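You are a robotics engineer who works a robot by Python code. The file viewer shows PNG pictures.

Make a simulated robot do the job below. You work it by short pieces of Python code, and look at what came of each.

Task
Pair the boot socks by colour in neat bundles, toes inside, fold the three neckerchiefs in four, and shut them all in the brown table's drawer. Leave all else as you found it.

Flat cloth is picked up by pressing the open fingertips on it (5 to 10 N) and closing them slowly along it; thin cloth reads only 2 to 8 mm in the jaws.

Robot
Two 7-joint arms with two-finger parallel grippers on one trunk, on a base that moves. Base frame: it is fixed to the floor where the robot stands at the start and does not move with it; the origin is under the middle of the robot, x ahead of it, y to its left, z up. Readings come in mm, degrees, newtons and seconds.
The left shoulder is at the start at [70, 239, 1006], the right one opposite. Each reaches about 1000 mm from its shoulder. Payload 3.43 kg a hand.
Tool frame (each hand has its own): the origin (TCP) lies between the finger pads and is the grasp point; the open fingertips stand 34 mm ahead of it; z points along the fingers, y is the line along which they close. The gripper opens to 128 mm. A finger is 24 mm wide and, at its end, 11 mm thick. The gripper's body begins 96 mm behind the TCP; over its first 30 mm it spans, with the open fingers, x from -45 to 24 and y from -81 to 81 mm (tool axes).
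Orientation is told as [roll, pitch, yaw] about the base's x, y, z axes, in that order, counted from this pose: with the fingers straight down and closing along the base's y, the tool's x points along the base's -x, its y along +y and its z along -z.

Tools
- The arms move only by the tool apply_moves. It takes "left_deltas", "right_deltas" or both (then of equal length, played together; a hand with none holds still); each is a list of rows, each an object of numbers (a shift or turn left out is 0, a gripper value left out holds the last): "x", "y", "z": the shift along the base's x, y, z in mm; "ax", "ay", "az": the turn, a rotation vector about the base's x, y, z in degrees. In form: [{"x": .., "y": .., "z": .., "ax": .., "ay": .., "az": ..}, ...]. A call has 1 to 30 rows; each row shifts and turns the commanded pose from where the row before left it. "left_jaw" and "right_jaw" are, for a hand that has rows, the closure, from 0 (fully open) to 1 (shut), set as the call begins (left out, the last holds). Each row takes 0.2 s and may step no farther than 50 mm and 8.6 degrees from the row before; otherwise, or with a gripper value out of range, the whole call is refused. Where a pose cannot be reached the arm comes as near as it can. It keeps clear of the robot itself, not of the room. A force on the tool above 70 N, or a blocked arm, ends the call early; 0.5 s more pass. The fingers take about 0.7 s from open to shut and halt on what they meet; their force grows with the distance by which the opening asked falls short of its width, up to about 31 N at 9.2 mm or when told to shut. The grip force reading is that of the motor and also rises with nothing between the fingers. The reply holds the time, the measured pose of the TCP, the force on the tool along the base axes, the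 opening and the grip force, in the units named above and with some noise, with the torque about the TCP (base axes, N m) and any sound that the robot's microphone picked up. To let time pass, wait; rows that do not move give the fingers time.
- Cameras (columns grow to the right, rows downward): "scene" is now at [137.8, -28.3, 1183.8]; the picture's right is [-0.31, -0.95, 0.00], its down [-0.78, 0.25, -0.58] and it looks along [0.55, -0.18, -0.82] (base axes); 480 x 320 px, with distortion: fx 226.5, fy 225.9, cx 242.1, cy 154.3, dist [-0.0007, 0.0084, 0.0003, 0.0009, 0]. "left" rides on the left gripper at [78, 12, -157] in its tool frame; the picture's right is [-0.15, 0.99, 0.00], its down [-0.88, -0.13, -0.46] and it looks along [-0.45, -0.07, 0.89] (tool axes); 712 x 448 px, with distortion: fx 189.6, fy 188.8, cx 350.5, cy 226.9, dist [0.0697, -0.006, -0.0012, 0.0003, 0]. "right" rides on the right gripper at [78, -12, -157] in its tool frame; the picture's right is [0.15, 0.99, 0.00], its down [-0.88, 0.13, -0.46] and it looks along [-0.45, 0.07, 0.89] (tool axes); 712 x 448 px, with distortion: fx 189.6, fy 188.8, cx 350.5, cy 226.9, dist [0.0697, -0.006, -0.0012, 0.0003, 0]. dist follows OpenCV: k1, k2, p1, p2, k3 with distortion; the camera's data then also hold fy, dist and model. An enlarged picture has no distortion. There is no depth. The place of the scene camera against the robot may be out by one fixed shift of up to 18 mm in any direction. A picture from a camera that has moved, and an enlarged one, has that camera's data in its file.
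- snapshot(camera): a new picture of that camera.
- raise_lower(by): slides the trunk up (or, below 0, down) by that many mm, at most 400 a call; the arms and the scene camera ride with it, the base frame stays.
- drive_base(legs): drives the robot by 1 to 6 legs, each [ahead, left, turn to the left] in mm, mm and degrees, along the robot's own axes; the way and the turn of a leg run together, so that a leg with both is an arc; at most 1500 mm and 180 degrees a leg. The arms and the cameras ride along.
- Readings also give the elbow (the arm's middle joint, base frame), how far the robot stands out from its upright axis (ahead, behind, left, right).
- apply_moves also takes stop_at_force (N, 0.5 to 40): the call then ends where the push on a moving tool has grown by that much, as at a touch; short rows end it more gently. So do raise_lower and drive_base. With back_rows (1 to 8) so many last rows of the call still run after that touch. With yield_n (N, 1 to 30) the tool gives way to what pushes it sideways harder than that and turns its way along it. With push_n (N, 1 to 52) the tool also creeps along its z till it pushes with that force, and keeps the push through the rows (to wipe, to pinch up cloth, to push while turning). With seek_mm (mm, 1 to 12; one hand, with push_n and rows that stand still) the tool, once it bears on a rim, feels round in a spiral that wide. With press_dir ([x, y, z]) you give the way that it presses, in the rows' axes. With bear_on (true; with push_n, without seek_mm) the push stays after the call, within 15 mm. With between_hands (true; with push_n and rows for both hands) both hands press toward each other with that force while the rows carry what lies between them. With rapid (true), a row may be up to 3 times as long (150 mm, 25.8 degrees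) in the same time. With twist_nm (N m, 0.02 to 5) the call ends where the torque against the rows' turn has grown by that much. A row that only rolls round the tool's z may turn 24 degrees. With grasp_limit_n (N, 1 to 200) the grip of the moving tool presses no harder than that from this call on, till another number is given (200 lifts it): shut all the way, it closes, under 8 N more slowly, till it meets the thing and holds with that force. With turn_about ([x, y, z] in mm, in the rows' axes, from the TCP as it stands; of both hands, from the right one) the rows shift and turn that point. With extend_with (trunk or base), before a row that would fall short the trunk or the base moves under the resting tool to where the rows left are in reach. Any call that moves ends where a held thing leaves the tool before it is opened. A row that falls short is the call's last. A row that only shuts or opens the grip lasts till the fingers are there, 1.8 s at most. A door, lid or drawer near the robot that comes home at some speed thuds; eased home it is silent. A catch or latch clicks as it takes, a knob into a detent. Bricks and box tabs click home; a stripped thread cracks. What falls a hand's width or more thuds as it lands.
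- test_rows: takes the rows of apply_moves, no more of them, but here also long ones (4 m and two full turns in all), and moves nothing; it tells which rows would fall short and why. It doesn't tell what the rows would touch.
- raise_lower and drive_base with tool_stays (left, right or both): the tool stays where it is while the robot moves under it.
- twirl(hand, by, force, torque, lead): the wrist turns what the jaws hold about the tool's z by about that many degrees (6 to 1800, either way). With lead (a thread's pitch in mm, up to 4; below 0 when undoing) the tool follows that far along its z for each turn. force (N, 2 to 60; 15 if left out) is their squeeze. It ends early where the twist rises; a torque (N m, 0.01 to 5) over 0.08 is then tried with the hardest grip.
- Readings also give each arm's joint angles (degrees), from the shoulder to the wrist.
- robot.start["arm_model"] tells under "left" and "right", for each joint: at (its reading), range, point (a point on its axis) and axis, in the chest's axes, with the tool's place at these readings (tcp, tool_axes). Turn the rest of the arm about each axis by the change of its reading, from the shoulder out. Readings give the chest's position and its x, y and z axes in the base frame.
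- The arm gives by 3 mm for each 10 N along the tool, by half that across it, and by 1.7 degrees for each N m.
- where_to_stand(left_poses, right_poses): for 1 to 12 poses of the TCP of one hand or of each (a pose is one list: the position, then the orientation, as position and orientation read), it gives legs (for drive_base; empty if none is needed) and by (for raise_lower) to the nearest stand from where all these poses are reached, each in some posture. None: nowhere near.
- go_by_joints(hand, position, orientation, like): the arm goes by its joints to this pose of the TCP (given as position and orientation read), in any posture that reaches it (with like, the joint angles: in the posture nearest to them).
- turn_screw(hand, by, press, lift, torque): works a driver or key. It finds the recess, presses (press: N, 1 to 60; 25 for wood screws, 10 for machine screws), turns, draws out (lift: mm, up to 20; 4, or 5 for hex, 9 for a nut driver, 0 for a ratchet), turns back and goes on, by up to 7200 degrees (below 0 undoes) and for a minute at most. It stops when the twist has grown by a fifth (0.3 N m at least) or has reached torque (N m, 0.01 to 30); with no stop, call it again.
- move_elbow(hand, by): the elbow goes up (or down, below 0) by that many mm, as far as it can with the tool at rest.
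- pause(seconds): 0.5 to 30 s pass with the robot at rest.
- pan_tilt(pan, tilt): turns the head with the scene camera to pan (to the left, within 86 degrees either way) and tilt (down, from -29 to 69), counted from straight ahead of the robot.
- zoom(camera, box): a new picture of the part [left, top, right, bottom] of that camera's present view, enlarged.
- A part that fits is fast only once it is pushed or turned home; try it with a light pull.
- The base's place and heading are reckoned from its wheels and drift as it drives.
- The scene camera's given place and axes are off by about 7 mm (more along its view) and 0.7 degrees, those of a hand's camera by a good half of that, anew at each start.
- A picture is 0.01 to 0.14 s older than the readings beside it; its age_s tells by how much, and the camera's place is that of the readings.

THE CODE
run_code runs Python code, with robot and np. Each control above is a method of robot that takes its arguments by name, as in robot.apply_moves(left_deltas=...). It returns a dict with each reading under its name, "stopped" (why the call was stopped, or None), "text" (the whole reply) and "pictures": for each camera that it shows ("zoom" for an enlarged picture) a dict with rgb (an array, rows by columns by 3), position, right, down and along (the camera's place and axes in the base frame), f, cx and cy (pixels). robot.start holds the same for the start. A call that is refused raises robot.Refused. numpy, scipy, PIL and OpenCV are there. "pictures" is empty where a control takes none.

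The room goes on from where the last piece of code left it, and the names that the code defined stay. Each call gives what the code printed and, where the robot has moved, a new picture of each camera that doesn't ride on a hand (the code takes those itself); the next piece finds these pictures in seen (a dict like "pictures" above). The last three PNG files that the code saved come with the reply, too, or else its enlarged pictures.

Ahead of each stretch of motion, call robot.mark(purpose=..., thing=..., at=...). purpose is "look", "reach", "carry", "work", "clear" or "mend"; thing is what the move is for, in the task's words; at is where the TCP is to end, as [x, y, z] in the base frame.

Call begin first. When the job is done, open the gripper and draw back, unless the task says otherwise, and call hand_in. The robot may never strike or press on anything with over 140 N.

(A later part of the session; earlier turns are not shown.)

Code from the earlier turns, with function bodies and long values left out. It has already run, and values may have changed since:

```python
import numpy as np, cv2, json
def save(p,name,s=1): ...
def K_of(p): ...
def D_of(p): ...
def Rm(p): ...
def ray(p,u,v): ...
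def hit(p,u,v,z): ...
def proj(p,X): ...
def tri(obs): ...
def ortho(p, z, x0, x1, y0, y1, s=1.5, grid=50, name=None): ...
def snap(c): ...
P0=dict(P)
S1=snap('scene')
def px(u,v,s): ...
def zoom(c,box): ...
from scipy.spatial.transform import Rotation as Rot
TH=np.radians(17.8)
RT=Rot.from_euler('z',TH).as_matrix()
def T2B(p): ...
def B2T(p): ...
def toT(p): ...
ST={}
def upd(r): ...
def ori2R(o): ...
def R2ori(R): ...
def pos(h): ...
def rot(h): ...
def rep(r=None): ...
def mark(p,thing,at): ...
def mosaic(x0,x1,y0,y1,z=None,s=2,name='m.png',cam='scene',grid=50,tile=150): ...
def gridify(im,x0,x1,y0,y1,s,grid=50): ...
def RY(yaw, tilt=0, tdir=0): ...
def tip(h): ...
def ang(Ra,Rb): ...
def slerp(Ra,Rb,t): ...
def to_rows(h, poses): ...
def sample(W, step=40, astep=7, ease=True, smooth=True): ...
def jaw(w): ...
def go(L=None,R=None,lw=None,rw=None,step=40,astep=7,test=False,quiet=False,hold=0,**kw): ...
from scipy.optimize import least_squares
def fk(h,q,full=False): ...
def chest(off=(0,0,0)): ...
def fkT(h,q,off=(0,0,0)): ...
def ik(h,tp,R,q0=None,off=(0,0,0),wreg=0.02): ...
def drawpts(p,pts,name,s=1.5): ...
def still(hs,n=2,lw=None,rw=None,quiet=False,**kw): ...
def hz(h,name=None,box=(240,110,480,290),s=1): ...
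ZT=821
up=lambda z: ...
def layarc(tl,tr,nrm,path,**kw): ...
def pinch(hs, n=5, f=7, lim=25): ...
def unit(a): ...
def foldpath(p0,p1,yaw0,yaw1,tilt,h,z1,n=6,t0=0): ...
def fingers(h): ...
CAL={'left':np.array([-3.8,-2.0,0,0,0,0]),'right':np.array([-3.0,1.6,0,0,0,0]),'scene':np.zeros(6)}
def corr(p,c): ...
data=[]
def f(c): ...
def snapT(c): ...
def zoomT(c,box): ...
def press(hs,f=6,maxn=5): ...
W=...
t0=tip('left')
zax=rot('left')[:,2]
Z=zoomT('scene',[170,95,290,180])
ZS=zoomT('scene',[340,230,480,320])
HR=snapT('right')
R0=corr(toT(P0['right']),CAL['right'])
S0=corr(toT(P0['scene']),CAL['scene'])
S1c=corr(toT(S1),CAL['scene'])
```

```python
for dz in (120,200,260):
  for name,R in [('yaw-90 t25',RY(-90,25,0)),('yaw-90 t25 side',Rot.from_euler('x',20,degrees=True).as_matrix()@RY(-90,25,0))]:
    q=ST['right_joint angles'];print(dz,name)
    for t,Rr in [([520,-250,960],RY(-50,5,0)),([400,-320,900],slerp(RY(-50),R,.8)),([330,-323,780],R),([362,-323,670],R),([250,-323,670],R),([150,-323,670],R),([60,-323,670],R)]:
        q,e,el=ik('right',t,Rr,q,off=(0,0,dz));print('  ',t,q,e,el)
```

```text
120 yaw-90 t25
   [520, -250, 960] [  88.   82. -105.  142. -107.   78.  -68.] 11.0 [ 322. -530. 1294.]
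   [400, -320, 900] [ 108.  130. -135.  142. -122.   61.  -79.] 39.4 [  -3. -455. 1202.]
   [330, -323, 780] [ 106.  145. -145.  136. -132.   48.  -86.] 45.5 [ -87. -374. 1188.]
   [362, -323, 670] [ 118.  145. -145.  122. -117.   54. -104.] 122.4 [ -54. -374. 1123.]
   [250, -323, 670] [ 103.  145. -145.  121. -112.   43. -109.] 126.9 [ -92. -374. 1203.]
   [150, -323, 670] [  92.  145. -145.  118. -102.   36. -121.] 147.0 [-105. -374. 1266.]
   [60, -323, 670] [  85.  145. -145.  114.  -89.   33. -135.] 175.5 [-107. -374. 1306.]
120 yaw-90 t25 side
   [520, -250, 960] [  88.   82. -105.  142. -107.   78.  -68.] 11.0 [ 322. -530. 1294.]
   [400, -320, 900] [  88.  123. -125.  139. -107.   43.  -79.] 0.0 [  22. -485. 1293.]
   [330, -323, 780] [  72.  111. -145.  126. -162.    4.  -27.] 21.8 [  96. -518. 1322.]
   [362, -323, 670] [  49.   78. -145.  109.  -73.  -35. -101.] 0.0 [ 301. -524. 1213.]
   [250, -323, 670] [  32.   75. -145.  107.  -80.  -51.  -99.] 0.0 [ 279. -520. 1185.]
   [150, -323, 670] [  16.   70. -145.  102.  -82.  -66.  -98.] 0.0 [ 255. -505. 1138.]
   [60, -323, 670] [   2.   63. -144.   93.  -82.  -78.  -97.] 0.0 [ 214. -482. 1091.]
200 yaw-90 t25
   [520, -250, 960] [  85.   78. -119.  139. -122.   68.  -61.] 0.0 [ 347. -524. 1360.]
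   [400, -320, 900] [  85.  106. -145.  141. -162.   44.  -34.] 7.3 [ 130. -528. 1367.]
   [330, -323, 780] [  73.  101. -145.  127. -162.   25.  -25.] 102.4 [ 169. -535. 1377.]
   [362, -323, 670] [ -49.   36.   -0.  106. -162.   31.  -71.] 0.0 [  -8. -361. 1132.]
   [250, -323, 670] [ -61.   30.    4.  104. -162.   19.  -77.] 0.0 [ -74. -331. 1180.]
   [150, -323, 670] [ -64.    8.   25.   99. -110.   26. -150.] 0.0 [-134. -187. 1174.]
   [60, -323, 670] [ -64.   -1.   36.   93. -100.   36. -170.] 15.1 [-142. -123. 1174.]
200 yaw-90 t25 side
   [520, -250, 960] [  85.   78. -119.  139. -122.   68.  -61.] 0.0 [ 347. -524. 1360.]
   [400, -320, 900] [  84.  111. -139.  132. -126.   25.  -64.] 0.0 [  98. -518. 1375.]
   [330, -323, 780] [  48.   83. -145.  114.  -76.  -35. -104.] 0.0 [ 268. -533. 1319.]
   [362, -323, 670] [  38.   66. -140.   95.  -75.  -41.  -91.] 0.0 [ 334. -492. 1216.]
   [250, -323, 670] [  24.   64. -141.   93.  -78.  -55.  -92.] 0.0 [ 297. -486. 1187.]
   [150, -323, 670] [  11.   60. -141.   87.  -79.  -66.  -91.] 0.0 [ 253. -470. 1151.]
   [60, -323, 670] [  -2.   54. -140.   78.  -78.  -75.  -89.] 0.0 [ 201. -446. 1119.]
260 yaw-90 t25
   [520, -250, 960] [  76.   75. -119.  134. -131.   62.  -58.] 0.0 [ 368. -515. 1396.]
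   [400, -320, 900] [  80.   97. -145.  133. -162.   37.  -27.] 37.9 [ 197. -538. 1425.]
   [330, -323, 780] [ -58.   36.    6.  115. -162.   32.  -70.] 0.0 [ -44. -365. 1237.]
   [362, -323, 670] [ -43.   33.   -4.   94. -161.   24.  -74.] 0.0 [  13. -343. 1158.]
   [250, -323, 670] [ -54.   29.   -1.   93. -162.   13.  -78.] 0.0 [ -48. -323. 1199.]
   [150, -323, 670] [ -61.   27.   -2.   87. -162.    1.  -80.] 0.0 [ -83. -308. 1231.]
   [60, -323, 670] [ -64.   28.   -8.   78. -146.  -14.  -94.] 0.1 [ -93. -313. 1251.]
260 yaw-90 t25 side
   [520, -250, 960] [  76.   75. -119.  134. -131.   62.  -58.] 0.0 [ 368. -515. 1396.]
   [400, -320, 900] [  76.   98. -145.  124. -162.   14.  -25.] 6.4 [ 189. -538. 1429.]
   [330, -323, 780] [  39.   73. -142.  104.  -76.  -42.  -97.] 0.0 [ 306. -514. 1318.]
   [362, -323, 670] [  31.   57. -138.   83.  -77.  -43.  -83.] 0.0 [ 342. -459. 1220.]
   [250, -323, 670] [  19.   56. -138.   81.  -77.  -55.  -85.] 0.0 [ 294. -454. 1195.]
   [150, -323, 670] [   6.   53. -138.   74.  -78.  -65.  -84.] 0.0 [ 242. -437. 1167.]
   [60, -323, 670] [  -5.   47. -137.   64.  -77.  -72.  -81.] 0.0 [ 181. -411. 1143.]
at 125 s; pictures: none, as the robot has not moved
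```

```python
def chest(off=(0,0,0)):
    c=B2T(ST['chest position']);C=RT.T@np.array(ST['chest axes']).T
    if len(off)>3: C=Rot.from_euler('z',off[3],degrees=True).as_matrix()@C
    return c+np.array(off[:3]),C
def iks(h,L,off,q=None):
    q=ST[h+'_joint angles'] if q is None else q
    for t,R in L:
        q,e,el=ik(h,t,R,q,off=off);print('  ',h,t,q,e,el)
for hd in (-60,-75,-90):
    print(hd); R=RY(-90,25,0)
    iks('right',[([330,-323,850],R),([362,-323,670],R),([200,-323,670],R),([60,-323,670],R),([170,-380,680],RY(-90)),([170,-180,680],RY(-90))],(0,0,0,hd))
    iks('left',[([500,-250,950],RY(-70)),([300,-400,800],RY(-90)),([200,-430,670],RY(-90)),([330,-430,670],RY(-90)),([340,-180,680],RY(-90)),([600,-100,950],RY(-50)),([812,232,830],RY(0))],(0,0,0,hd))
mark('look','drawer and room to the right',[590,-190,944])
rep(robot.pan_tilt(pan=-80,tilt=35)); save(snapT('scene'),'s.png',2.5)
```

```text
-60
   right [330, -323, 850] [  82.   45.  -98.  135. -118.   63.  -55.] 0.0 [ -86. -470. 1136.]
   right [362, -323, 670] [  64.   37. -104.  117. -137.   53.  -56.] 0.0 [ -49. -445. 1021.]
   right [200, -323, 670] [  61.   60. -109.  129. -144.   45.  -62.] 0.0 [-208. -409. 1059.]
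   right [60, -323, 670] [  60.   79. -115.  131. -142.   32.  -78.] 0.0 [-322. -336. 1120.]
   right [170, -380, 680] [  75.   49. -113.  121. -118.   67.  -71.] 0.0 [-126. -454. 1096.]
   right [170, -180, 680] [  60.   36. -113.  142. -137.   87.  -38.] 0.0 [ -52. -432.  993.]
   left [500, -250, 950] [ 105.   30. -103.  119.   99.  -80.   76.] 0.0 [ 757.  -37. 1276.]
   left [300, -400, 800] [  89.   -5. -107.   85.   91.  -73.   59.] 0.0 [ 560. -208. 1169.]
   left [200, -430, 670] [  73.  -21. -110.   59.   83.  -70.   54.] 0.0 [ 434. -217. 1059.]
   left [330, -430, 670] [  76.   -7. -110.   68.   83.  -68.   48.] 0.0 [ 540. -199. 1071.]
   left [340, -180, 680] [  72.   12. -114.  120.   61.  -77.   85.] 0.0 [ 660. -123. 1044.]
   left [600, -100, 950] [101.  58. -96. 137.  96. -88.  88.] 0.0 [ 830.  148. 1230.]
   left [812, 232, 830] [  91.  116. -106.  125.   81.  -78.   70.] 0.0 [ 671.  530. 1175.]
-75
   right [330, -323, 850] [  83.   27.  -97.  123. -112.   62.  -64.] 0.0 [-105. -422. 1132.]
   right [362, -323, 670] [  67.   21. -105.  106. -128.   52.  -68.] 0.0 [ -68. -393. 1014.]
   right [200, -323, 670] [  67.   42. -109.  121. -132.   47.  -74.] 0.0 [-224. -365. 1043.]
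   right [60, -323, 670] [  69.   61. -116.  124. -127.   37.  -90.] 0.0 [-342. -299. 1091.]
   right [170, -380, 680] [  79.   30. -115.  110. -111.   66.  -78.] 0.0 [-132. -412. 1098.]
   right [170, -180, 680] [  67.   23. -115.  134. -129.   82.  -46.] 0.0 [ -84. -393. 1016.]
   left [500, -250, 950] [ 107.   49. -105.  130.   97.  -81.   84.] 0.0 [ 784.  -73. 1268.]
   left [300, -400, 800] [  90.   13. -108.   99.   87.  -72.   71.] 0.0 [ 591. -263. 1174.]
   left [200, -430, 670] [  77.   -3. -112.   76.   82.  -66.   68.] 0.0 [ 472. -284. 1079.]
   left [330, -430, 670] [  79.   11. -114.   84.   81.  -64.   61.] 0.0 [ 577. -259. 1094.]
   left [340, -180, 680] [  72.   25. -116.  129.   55.  -76.   97.] 0.0 [ 664. -193. 1048.]
   left [600, -100, 950] [ 90.  79. -83. 142.  99. -95.  88.] 20.3 [ 843.  129. 1190.]
   left [812, 232, 830] [  88.  139. -105.  125.   82.  -75.   61.] 0.0 [ 627.  501. 1189.]
-90
   right [330, -323, 850] [  84.   11.  -98.  112. -105.   60.  -75.] 0.0 [-117. -365. 1134.]
   right [362, -323, 670] [  68.    5. -107.   95. -118.   50.  -80.] 0.0 [ -74. -336. 1018.]
   right [200, -323, 670] [  70.   25. -110.  111. -120.   46.  -85.] 0.0 [-228. -314. 1040.]
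   right [60, -323, 670] [  73.   43. -115.  116. -115.   39. -100.] 0.0 [-343. -257. 1077.]
   right [170, -380, 680] [  80.   12. -115.   98. -104.   65.  -88.] 0.0 [-132. -357. 1100.]
   right [170, -180, 680] [  72.   10. -117.  126. -123.   78.  -56.] 0.0 [-114. -341. 1037.]
   left [500, -250, 950] [ 110.   71. -106.  141.   96.  -87.   88.] 0.0 [ 801.  -96. 1236.]
   left [300, -400, 800] [  89.   32. -108.  112.   82.  -73.   80.] 0.0 [ 611. -314. 1171.]
   left [200, -430, 670] [  77.   16. -110.   91.   76.  -67.   80.] 0.0 [ 495. -343. 1080.]
   left [330, -430, 670] [  78.   31. -112.   98.   75.  -64.   72.] 0.0 [ 603. -307. 1096.]
   left [340, -180, 680] [  66.   40. -114.  138.   47.  -80.  106.] 0.0 [ 661. -245. 1032.]
   left [600, -100, 950] [ 74. 106. -69. 142. 103. -90.  77.] 51.2 [ 825.  147. 1220.]
   left [812, 232, 830] [  49.  145. -120.  119.  104.  -28.   45.] 0.0 [ 672.  329. 1392.]
left [680.2 390.8 979. ] [0.1 0.1 0.3] F [-0.3 -0.3  0.1] w 15.8 g 0.1 q [106, 51, -106, 119, 97, -82, 66] elb [ 511.  682. 1259.]
right [ 589.6 -190.5  944.6] [ -0.1   0.5 -20. ] F [ 0.  -0.3  0.1] w 15.8 g 0.1 q [105, 66, -109, 135, -89, 82, -92] elb [ 434. -488. 1228.]
t 126.6 chest [ 164.  128. 1185.] base [114.8, 173.6, 18.2]
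at 127 s; pictures: scene, s.png
```

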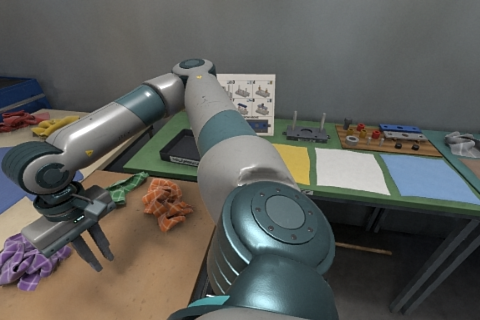

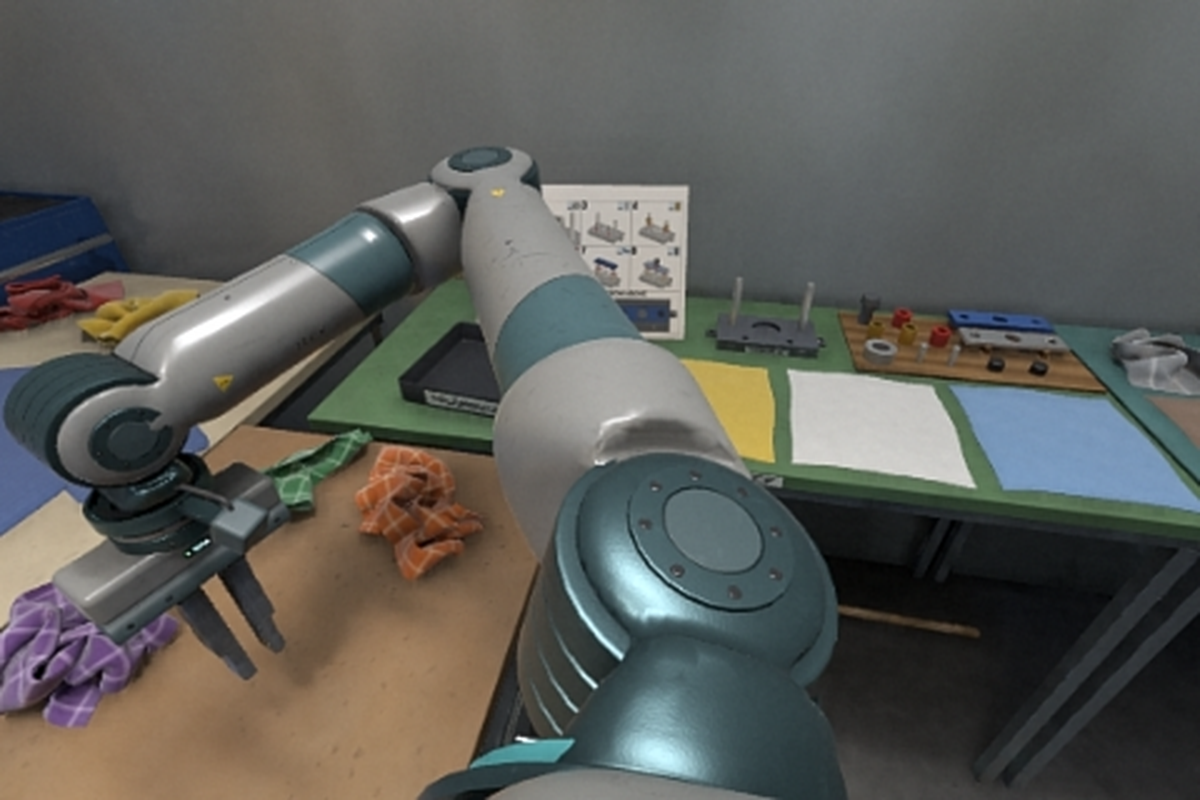

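```python
mark('reach','dark sock bundle',[697,255,870])
upd(robot.pan_tilt(pan=0,tilt=55))
M=mosaic(600,900,80,330,z=ZT+12,s=3.5)
ortho(zoomT('left',[130,60,450,290]),ZT+12,600,900,80,330,s=3.5,name='o.png');
```

```text
at 129 s; pictures: scene, m.png, o.png
```

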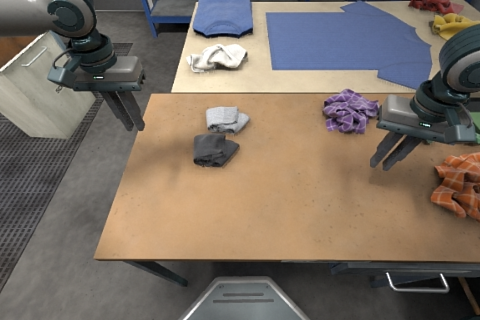

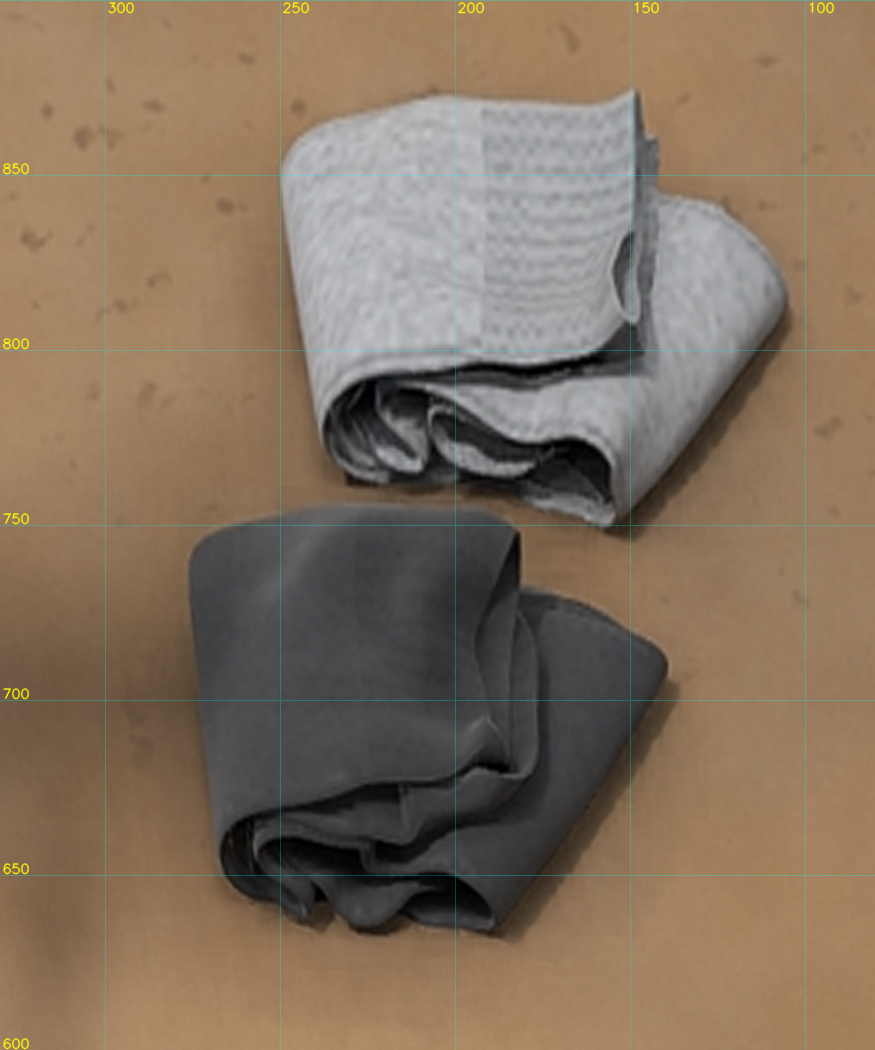

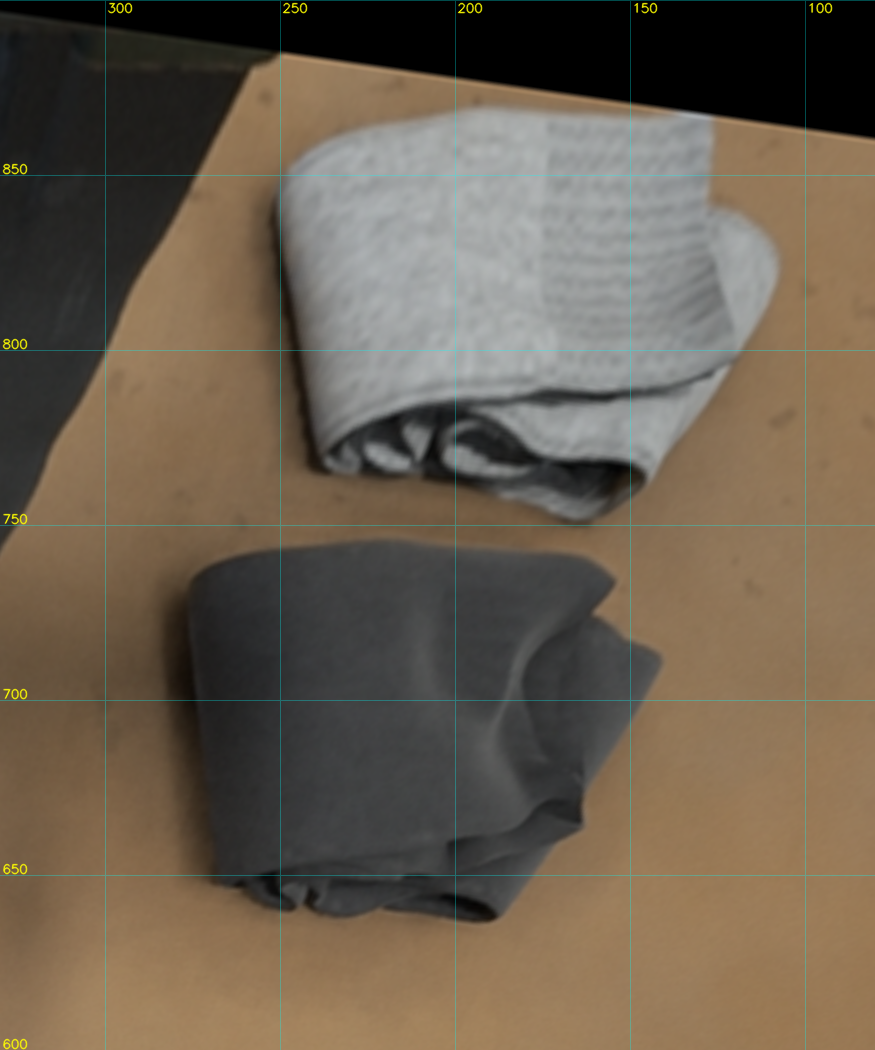

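```python
d=unit(-84); c=np.array([692,272,0.])+d*17
go(L=[(c+[0,25,905],RY(5,10,-84)),(c+[0,4,862],RY(6,14,-84)),(c+up(845),RY(6,14,-84))],lw=47,quiet=True,step=35)
go(L=[(c+up(835),None)],push_n=5,hold=2,quiet=True); press(['left'],5)
hz('left','l0.png')
still(['left'],5,lw=0,push_n=5,grasp_limit_n=18)
hz('left','l1.png')
mark('carry','dark sock bundle',[660,330,1000])
go(L=[([690,258,880],RY(6,20,-84)),([670,330,965],RY(10,20,-80))],step=30)
Z=zoomT('scene',[110,70,280,190]);save(Z,'z.png',2)
```

```text
touch [([693.6, 253.8, 832.1], 2.7)]
  > left joints allow a turn about the tool's z of: [250.0, -90.0]
left [692.7 261.9 868.9] [-14.4  -0.2   6. ] F [ 0.5 -1.4  6.6] w 11.2 g 16.0 q [90, 41, -106, 116, 85, -62, 81] elb [ 570.  629. 1183.]
right [ 589.4 -190.8  944.4] [ -0.1   0.5 -20. ] F [-0.6  0.1  0.7] w 15.8 g 0.0 q [104, 66, -109, 135, -90, 82, -92] elb [ 434. -488. 1230.]
t 137.6 chest [ 164.  127. 1190.] base [114.8, 173.6, 18.2]
  > left joints allow a turn about the tool's z of: [240.0, -100.0]
left [668.2 342.3 994.4] [-19.4   0.    9.7] F [ 0.  -1.6 -0.1] w 9.7 g 18.0 q [100, 57, -98, 124, 100, -68, 74] elb [ 482.  713. 1233.]
right [ 589.7 -190.4  944.5] [ -0.1   0.5 -20. ] F [-0.4 -0.2  0.5] w 15.8 g 0.0 q [104, 66, -109, 135, -90, 82, -92] elb [ 434. -487. 1231.]
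t 139.6 chest [ 164.  128. 1191.] base [114.8, 173.6, 18.2]
at 140 s; pictures: scene, l0.png, l1.png, z.png
```

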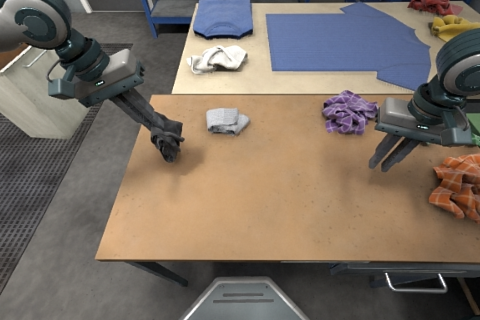

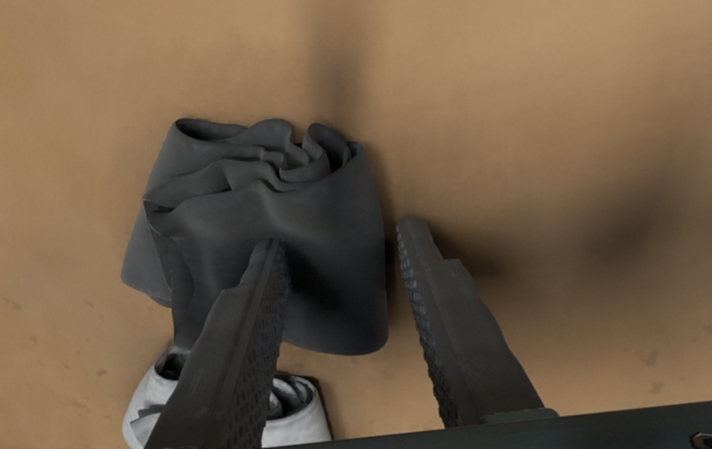

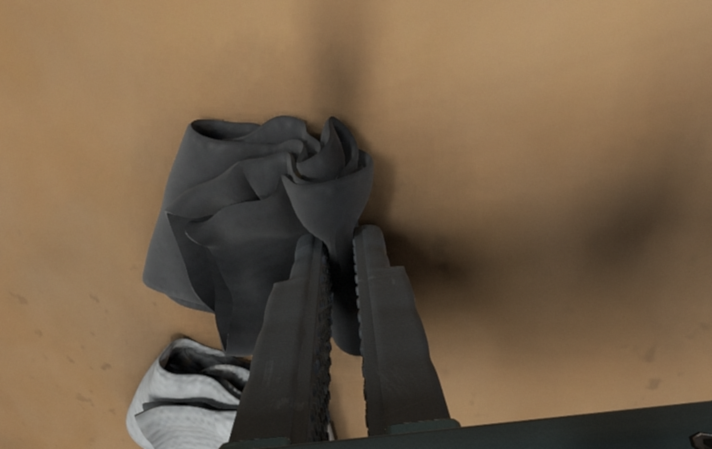

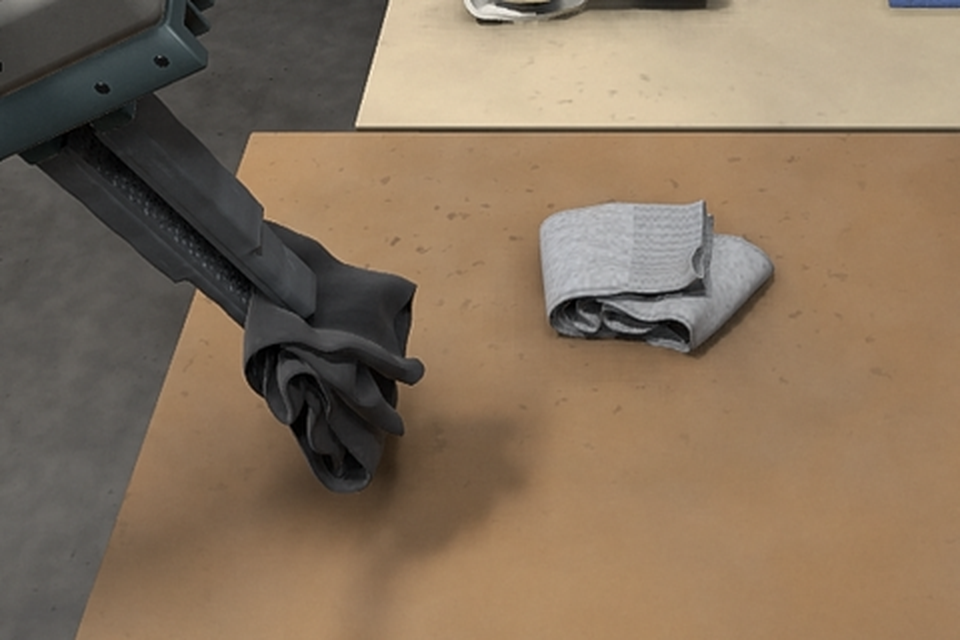

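```python
mark('reach','drawer handle',[340,-327,715])
rep(robot.drive_base(legs=[[0,0,-65]]))
S=snapT('scene');save(S,'s.png',2.5)
HR=snapT('right');save(HR,'r.png',1.5)
```

```text
left [ 555.  -257.2  994.5] [-19.5   0.1 -57.3] F [-1.4 -1.8  0.8] w 9.4 g 16.8 q [100, 57, -98, 124, 100, -68, 74] elb [ 823.   58. 1233.]
right [  33.4 -391.2  944.6] [ -0.1   0.5 -87.1] F [-0.8 -0.4  0.1] w 15.8 g 0.0 q [104, 66, -109, 135, -90, 82, -92] elb [-301. -363. 1231.]
t 142.9 chest [ 162.  125. 1191.] base [117.7, 173.7, -49.0]
at 143 s; pictures: scene, s.png, r.png
```

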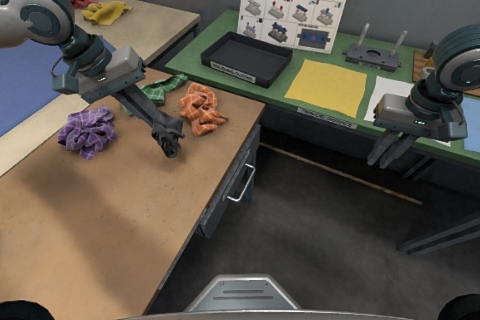

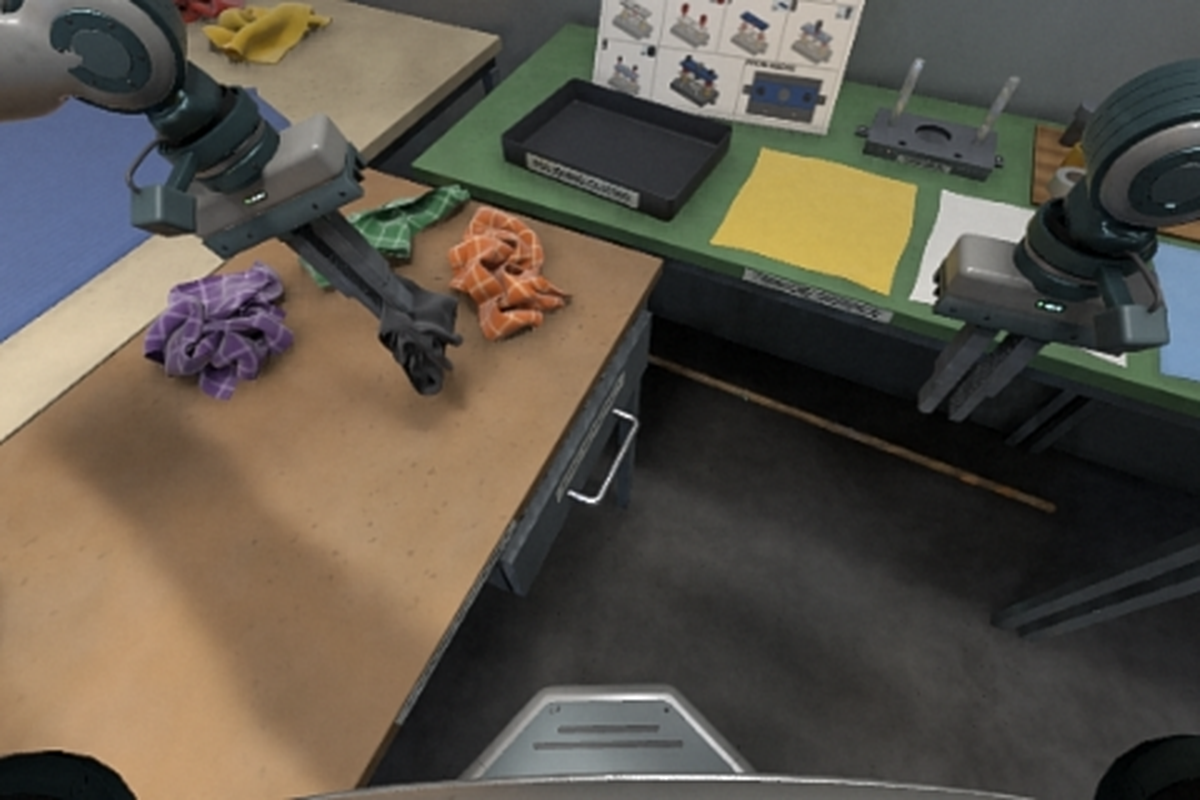

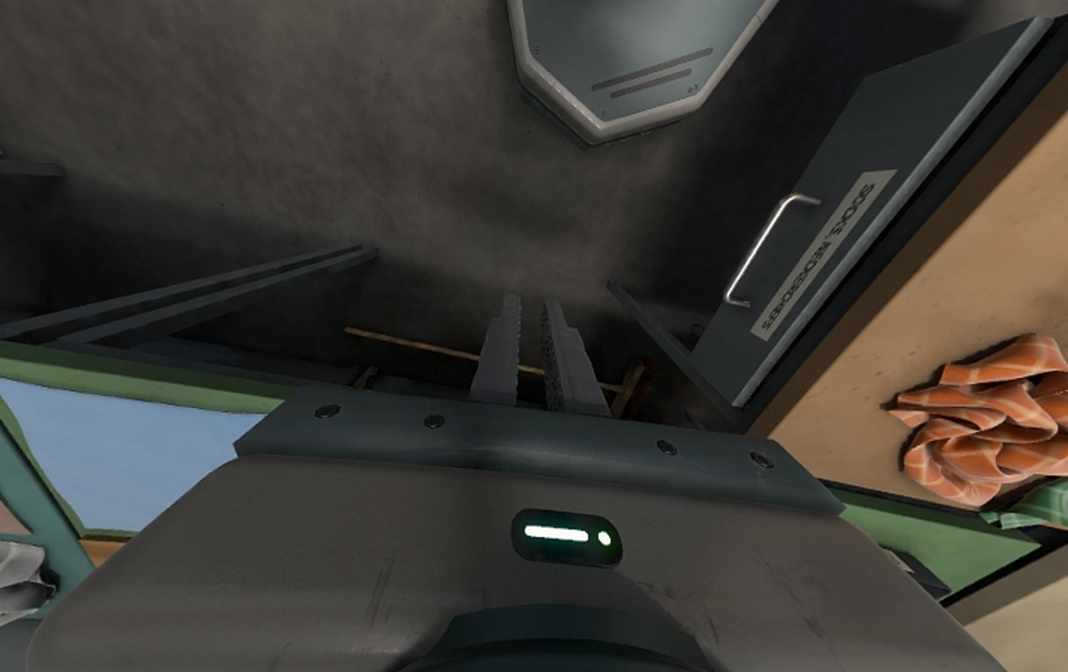

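```python
ZS=zoomT('scene',[190,140,280,215]);save(ZS,'zs.png',2)
ZR=zoomT('right',[450,100,610,240]);save(ZR,'zr.png',1.5)
ortho(S,ZT,250,1000,-700,300,s=1.0,name='o.png');
```

```text
at 143 s; pictures: zs.png, zr.png, o.png
```

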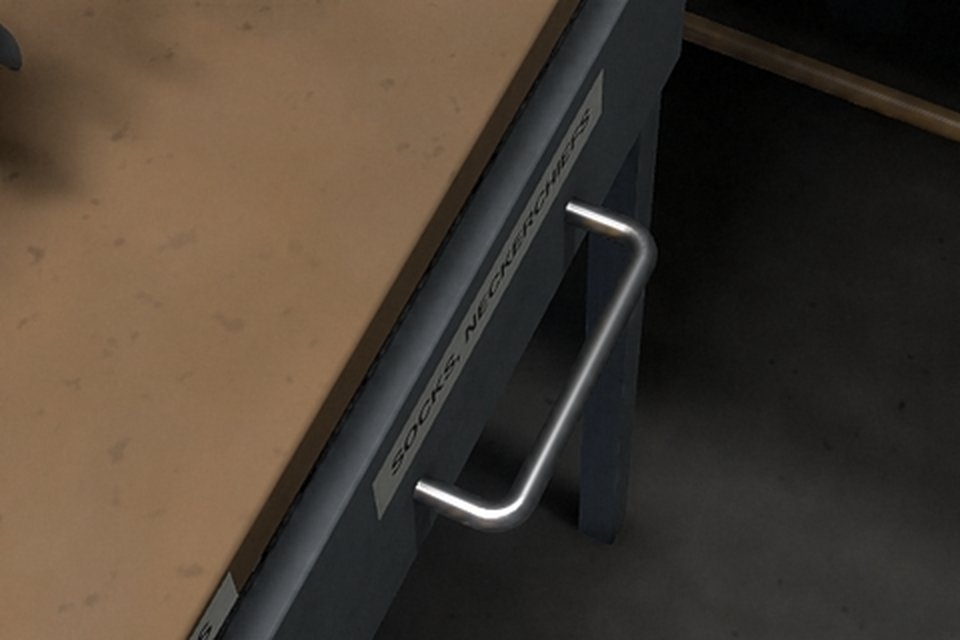

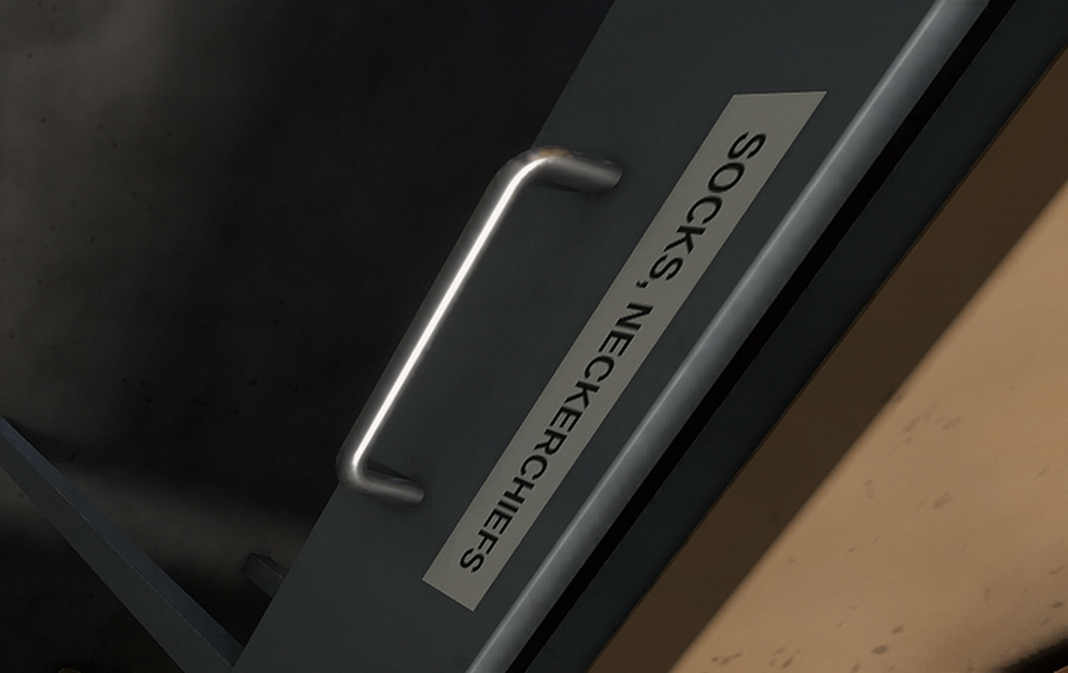

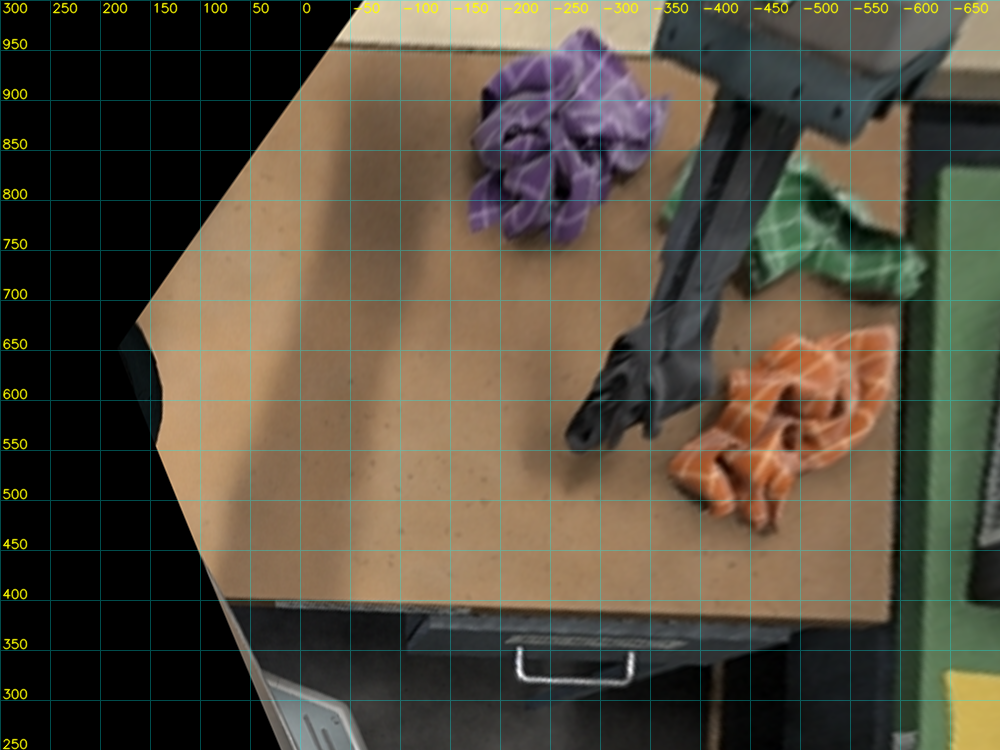

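```python
OFF=np.zeros(3)
def PB2T(p): return RT.T@np.array(p,float)+OFF
def pos(h): return PB2T(ST[h+'_position'])
def toT(p):
    q=dict(p); q['position']=PB2T(p['position'])
    for k in ['right','down','along']: q[k]=B2T(p[k])
    return q
def chest(off=(0,0,0)):
    c=PB2T(ST['chest position']);C=RT.T@np.array(ST['chest axes']).T
    if len(off)>3: C=Rot.from_euler('z',off[3],degrees=True).as_matrix()@C
    return c+np.array(off[:3]),C
def mark(p,thing,at): robot.mark(purpose=p,thing=thing,at=[float(round(x,1)) for x in T2B(np.array(at,float)-OFF)])
def edge_fit(v0,v1,show=False):
    m=mosaic(360,450,v0,v1,z=ZT,s=2,name=None,grid=0); im=m['im'].astype(float)
    g=cv2.GaussianBlur(im[...,0],(0,0),1.2); dy=g[2:]-g[:-2]
    r=np.argmin(dy,0)+1.5; u=450-r/2; v=v1-(np.arange(im.shape[1])+.5)/2
    ok=(dy.min(0)<-8)
    rng=np.random.default_rng(0);best=None
    idx=np.where(ok)[0]
    for _ in range(300):
        i,j=rng.choice(idx,2)
        if abs(v[i]-v[j])<50: continue
        k=(u[i]-u[j])/(v[i]-v[j]); inl=ok&(np.abs(u-u[i]-k*(v-v[i]))<1)
        if best is None or inl.sum()>best.sum(): best=inl
    k,b=np.polyfit(v[best],u[best],1); print('edge: slope deg %.2f, u at v=128: %.1f, inliers %.2f'%(np.degrees(np.arctan(k)),b+k*128,best.mean()))
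    return k,b
def rereg(v0,v1):
    global TH,RT,OFF
    k,b=edge_fit(v0,v1); cB=np.array(ST['chest position']); c=PB2T(cB); a=np.arctan(k)
    dist=(b+k*c[1]-c[0])*np.cos(a)
    TH=TH-a; RT=Rot.from_euler('z',TH).as_matrix()
    OFF=np.array([400-dist,c[1],c[2]])-RT.T@cB
    print('TH',np.degrees(TH).round(2),'OFF',OFF.round(1),'chest',PB2T(cB).round(1))
def unT(p):
    q=dict(p); q['position']=T2B(p['position']-OFF)
    for k in ['right','down','along']: q[k]=T2B(p[k])
    return q
zs,zr=unT(ZS),unT(ZR)
rereg(-560,40); ZS,ZR=toT(zs),toT(zr)
for a,b in [((418,493),(613,177)),((569,214),(418,493)),((603,69),(473,611)),((373,485),(827,91)),((380,519),(734,95))]:
    X,e=tri([(ZS,*px(*a,2)),(ZR,*px(*b,1.5))]); print(X.round(1),np.round(e,1))
def linetri(p1,a1,b1,p2,a2,b2,vs):
    n1=np.cross(ray(p1,*a1),ray(p1,*b1));n2=np.cross(ray(p2,*a2),ray(p2,*b2))
    return [np.linalg.solve(np.array([n1,n2,[0,1,0]]),[n1@p1['position'],n2@p2['position'],v]).round(1) for v in vs]
print(linetri(ZS,px(532,480,2),px(636,282,2),ZR,px(497,200,1.5),px(358,452,1.5),[-270,-325,-380]))
```

```text
edge: slope deg 2.14, u at v=128: 403.6, inliers 0.73
TH 15.66 OFF [ 1.4 -5.9 -0. ] chest [ 158.3  124.6 1191.3]
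[ 390.2 -256.6  686.1] [3.5 3.5]
[ 390.6 -395.1  684.1] [3.6 3.6]
[ 391.1 -427.4  745.3] [4.1 4.1]
[ 389.1 -228.7  749. ] [4.5 4.5]
[ 389.  -229.1  717.9] [4.8 4.8]
[array([ 359.1, -270. ,  669.8]), array([ 357.6, -325. ,  672.7]), array([ 356.1, -380. ,  675.6])]
at 143 s; pictures: 251_zoom.png, 252_zoom.png, 253_zoom.png
```

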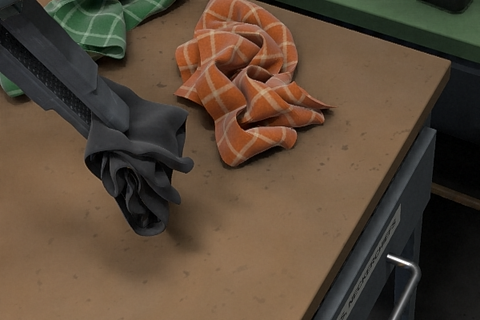

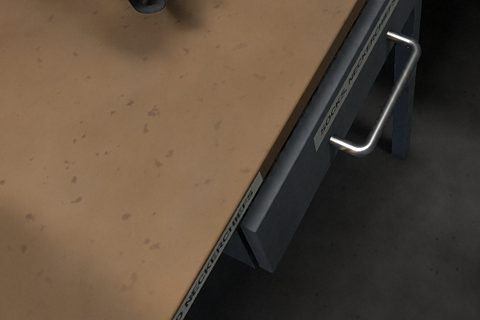

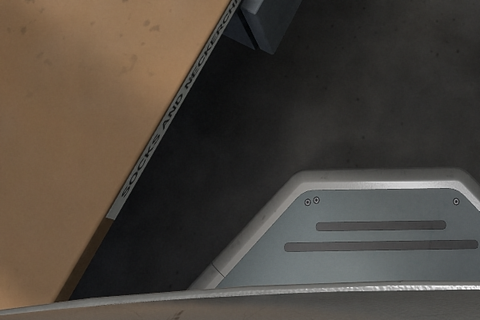

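```python
RH=RY(-90,27,0); ax=RH[:,2]; hb=np.array([355,-326,682.])
W=[([250,-340,810],RY(-90,20,0)),(hb-ax*30,RH)]
go(R=W,test=True)
go(R=W,rw=29,step=45)
ZR2=zoomT('right',[260,110,460,290]);save(ZR2,'zr.png',1.5)
ZS2=zoomT('scene',[200,150,290,215]);drawpts(ZS2,fingers('right'),'zs.png',2);
```

```text
11 rows: every row is in reach
  > right joints allow a turn about the tool's z of: [310.0, -160.0]
left [ 566.3 -241.6  994.3] [-19.5   0.1 -55.2] F [-0.9 -1.6  1.1] w 9.4 g 16.9 q [100, 57, -98, 124, 100, -68, 74] elb [ 821.   90. 1233.]
right [ 326.6 -325.7  739.1] [ 26.9   0.  -90. ] F [-1.3  1.7  0.4] w 29.2 g 0.0 q [70, 35, -107, 120, -135, 52, -56] elb [ -83. -436. 1055.]
t 145.7 chest [ 158.  130. 1191.] base [117.7, 173.8, -49.0]
at 146 s; pictures: scene, zr.png, zs.png
```

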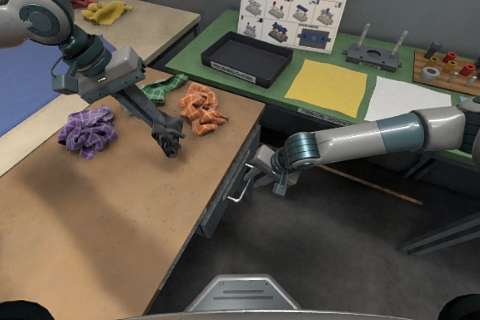

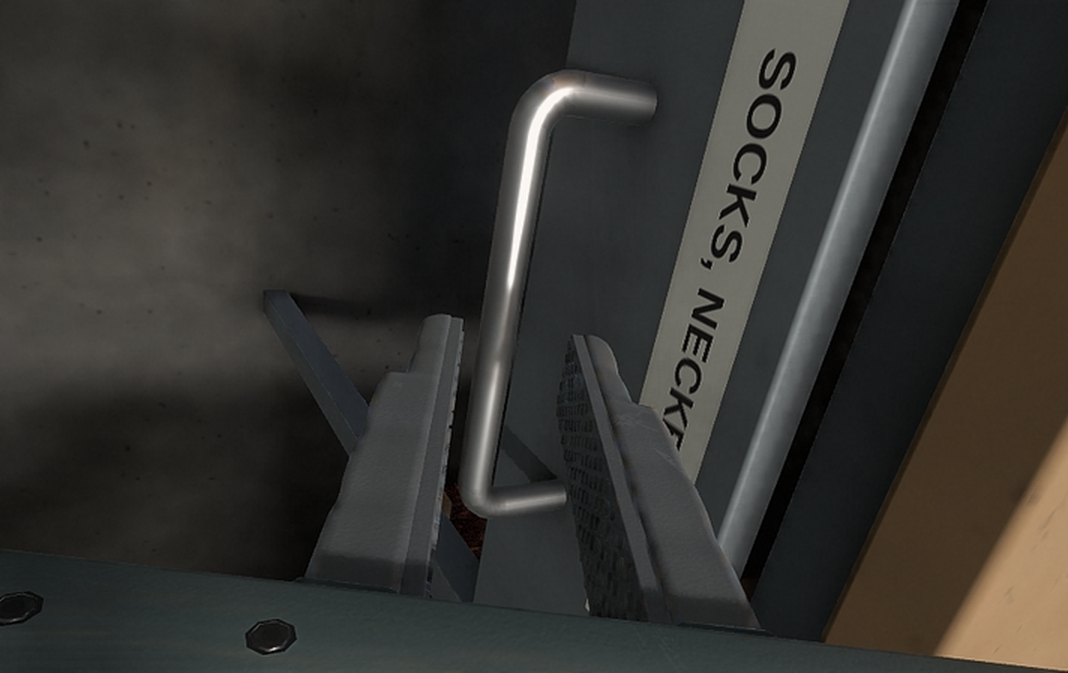

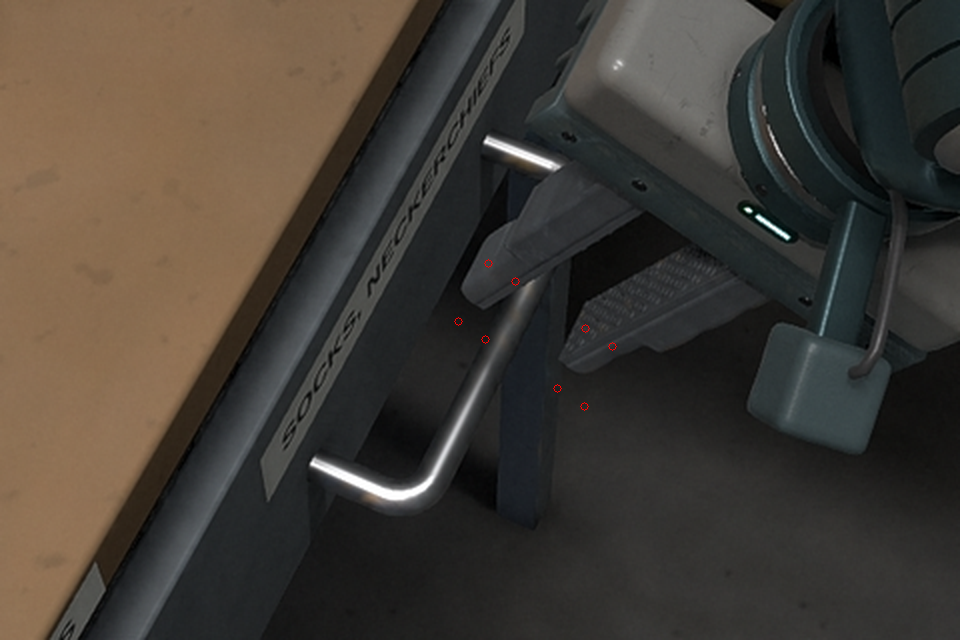

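```python
raw=lambda p,c: corr(p,-CAL[c])
zraw=raw(ZS2,'scene'); uv=proj(ZS2,[tip('right')])[0]+np.array([-2,-30])/2
data.append((zraw,tip('right'),uv,2*226.5/ZS2['f']))
s=least_squares(f,np.zeros(6)); print(s.x.round(2),(s.fun[:-6]*.5).round(1))
ZS2c=corr(zraw,s.x)
for a,b in [((313,470),(650,103)),((487,150),(560,492)),((260,462),None)]:
    if b: X,e=tri([(ZS2c,*px(*a,2)),(ZR2,*px(*b,1.5))]); print(X.round(1),np.round(e,1))
for a,b in [((613,177),(650,103)),((418,493),(560,492))]:
    X,e=tri([(ZR,*px(*a,1.5)),(ZR2,*px(*b,1.5))]); print(X.round(1),np.round(e,1))
print(linetri(ZR2,px(528,150,1.5),px(479,480,1.5),ZR,px(497,200,1.5),px(358,452,1.5),[-270,-325,-380]))
n=np.cross(ray(ZR2,*px(528,150,1.5)),ray(ZR2,*px(479,480,1.5)))
for z in (678,684,690,696):
    X=np.linalg.solve(np.array([n,[0,1,0],[0,0,1]]),[n@ZR2['position'],-326,z]); print(X.round(1),(rot('right').T@(X-tip('right'))).round(1))
```

```text
[ -5.22 -26.88  -4.38  -1.9    0.51   0.83] [ 0.1 -0.9 -0.4 -0.8  0.3  0.1 -0.7 -0.5 -0.4 -1.2 -0.8 -0.5 -0.5 -1.2
  0.6 -0.1  0.3 -0.1  0.4  2.8]
[ 391.7 -254.2  682.4] [0.7 0.7]
[ 389.4 -392.3  682.1] [0.4 0.4]
[ 392.2 -253.6  680.4] [0.4 0.4]
[ 390.4 -392.8  680.6] [0.1 0.1]
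[array([ 359.6, -270. ,  669.2]), array([ 359. , -325. ,  670.9]), array([ 358.4, -380. ,  672.5])]
[ 354.9 -326.   678. ] [-0.3 -2.4 33.3]
[ 351.5 -326.   684. ] [-0.3 -2.7 26.4]
[ 348.1 -326.   690. ] [-0.3 -3.1 19.5]
[ 344.6 -326.   696. ] [-0.3 -3.4 12.6]
at 146 s; pictures: none, as the robot has not moved
```

```python
CALnew=s.x.copy()
t0=tip('right');R=rot('right')
go(R=[(t0-R[:,1]*3+ax*12,RH),(t0-R[:,1]*3+ax*45,RH)],step=16,quiet=True);print(ST['right_force'])
still(['right'],2,rw=0,grasp_limit_n=200)
mark('work','drawer',pos('right')-[280,0,0])
t0=tip('right');G0=t0.copy()
go(R=[(t0-[30,0,0],None)],step=10,stop_at_force=25)
```

```text
[-1.9, 1.4, 0.5]
  > right joints allow a turn about the tool's z of: [310.0, -170.0]
left [ 566.4 -241.4  994.3] [-19.5   0.1 -55.2] F [-1.4 -1.5  0.9] w 9.4 g 16.3 q [100, 57, -98, 124, 100, -68, 74] elb [ 821.   90. 1233.]
right [ 344.1 -325.6  697.9] [ 26.9   0.  -89.9] F [-1.2  3.1  0.5] w 11.9 g 30.8 q [66, 32, -107, 114, -137, 49, -57] elb [ -64. -428. 1027.]
t 148.3 chest [ 158.  131. 1191.] base [117.7, 173.8, -49.0]
  > right joints allow a turn about the tool's z of: [310.0, -160.0]
left [ 566.5 -241.5  994.4] [-19.5   0.1 -55.2] F [-1.4 -1.6  1. ] w 9.4 g 16.3 q [100, 57, -98, 124, 100, -68, 74] elb [ 821.   90. 1233.]
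right [ 315.  -325.6  697.9] [ 27.   -0.1 -89.8] F [2.2 3.1 0.6] w 11.9 g 31.0 q [65, 36, -107, 116, -139, 49, -58] elb [ -93. -425. 1029.]
t 150.0 chest [ 158.  131. 1191.] base [117.7, 173.8, -49.0]
at 150 s; pictures: scene
```

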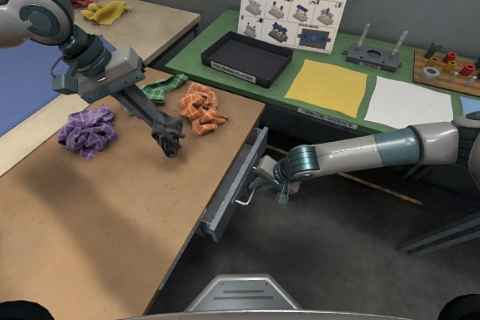

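```python
go(R=[(G0-[220,0,0],None)],step=16)
S=snapT('scene');save(S,'s.png',2.5)
save(snapT('left'),'l.png',1.5)
```

```text
> right joints allow a turn about the tool's z of: [330.0, -130.0]
left [ 565.9 -241.8  994.4] [-19.5   0.1 -55.2] F [-1.3 -1.5  1.1] w 9.4 g 16.7 q [100, 57, -98, 124, 100, -68, 74] elb [ 821.   90. 1232.]
right [ 123.9 -324.8  697.8] [ 27.1   0.1 -89.7] F [2.5 5.9 0.4] w 11.9 g 30.9 q [64, 62, -115, 128, -144, 37, -68] elb [-274. -369. 1080.]
t 153.2 chest [ 157.  131. 1191.] base [117.7, 173.8, -49.0]
at 153 s; pictures: scene, s.png, l.png
```

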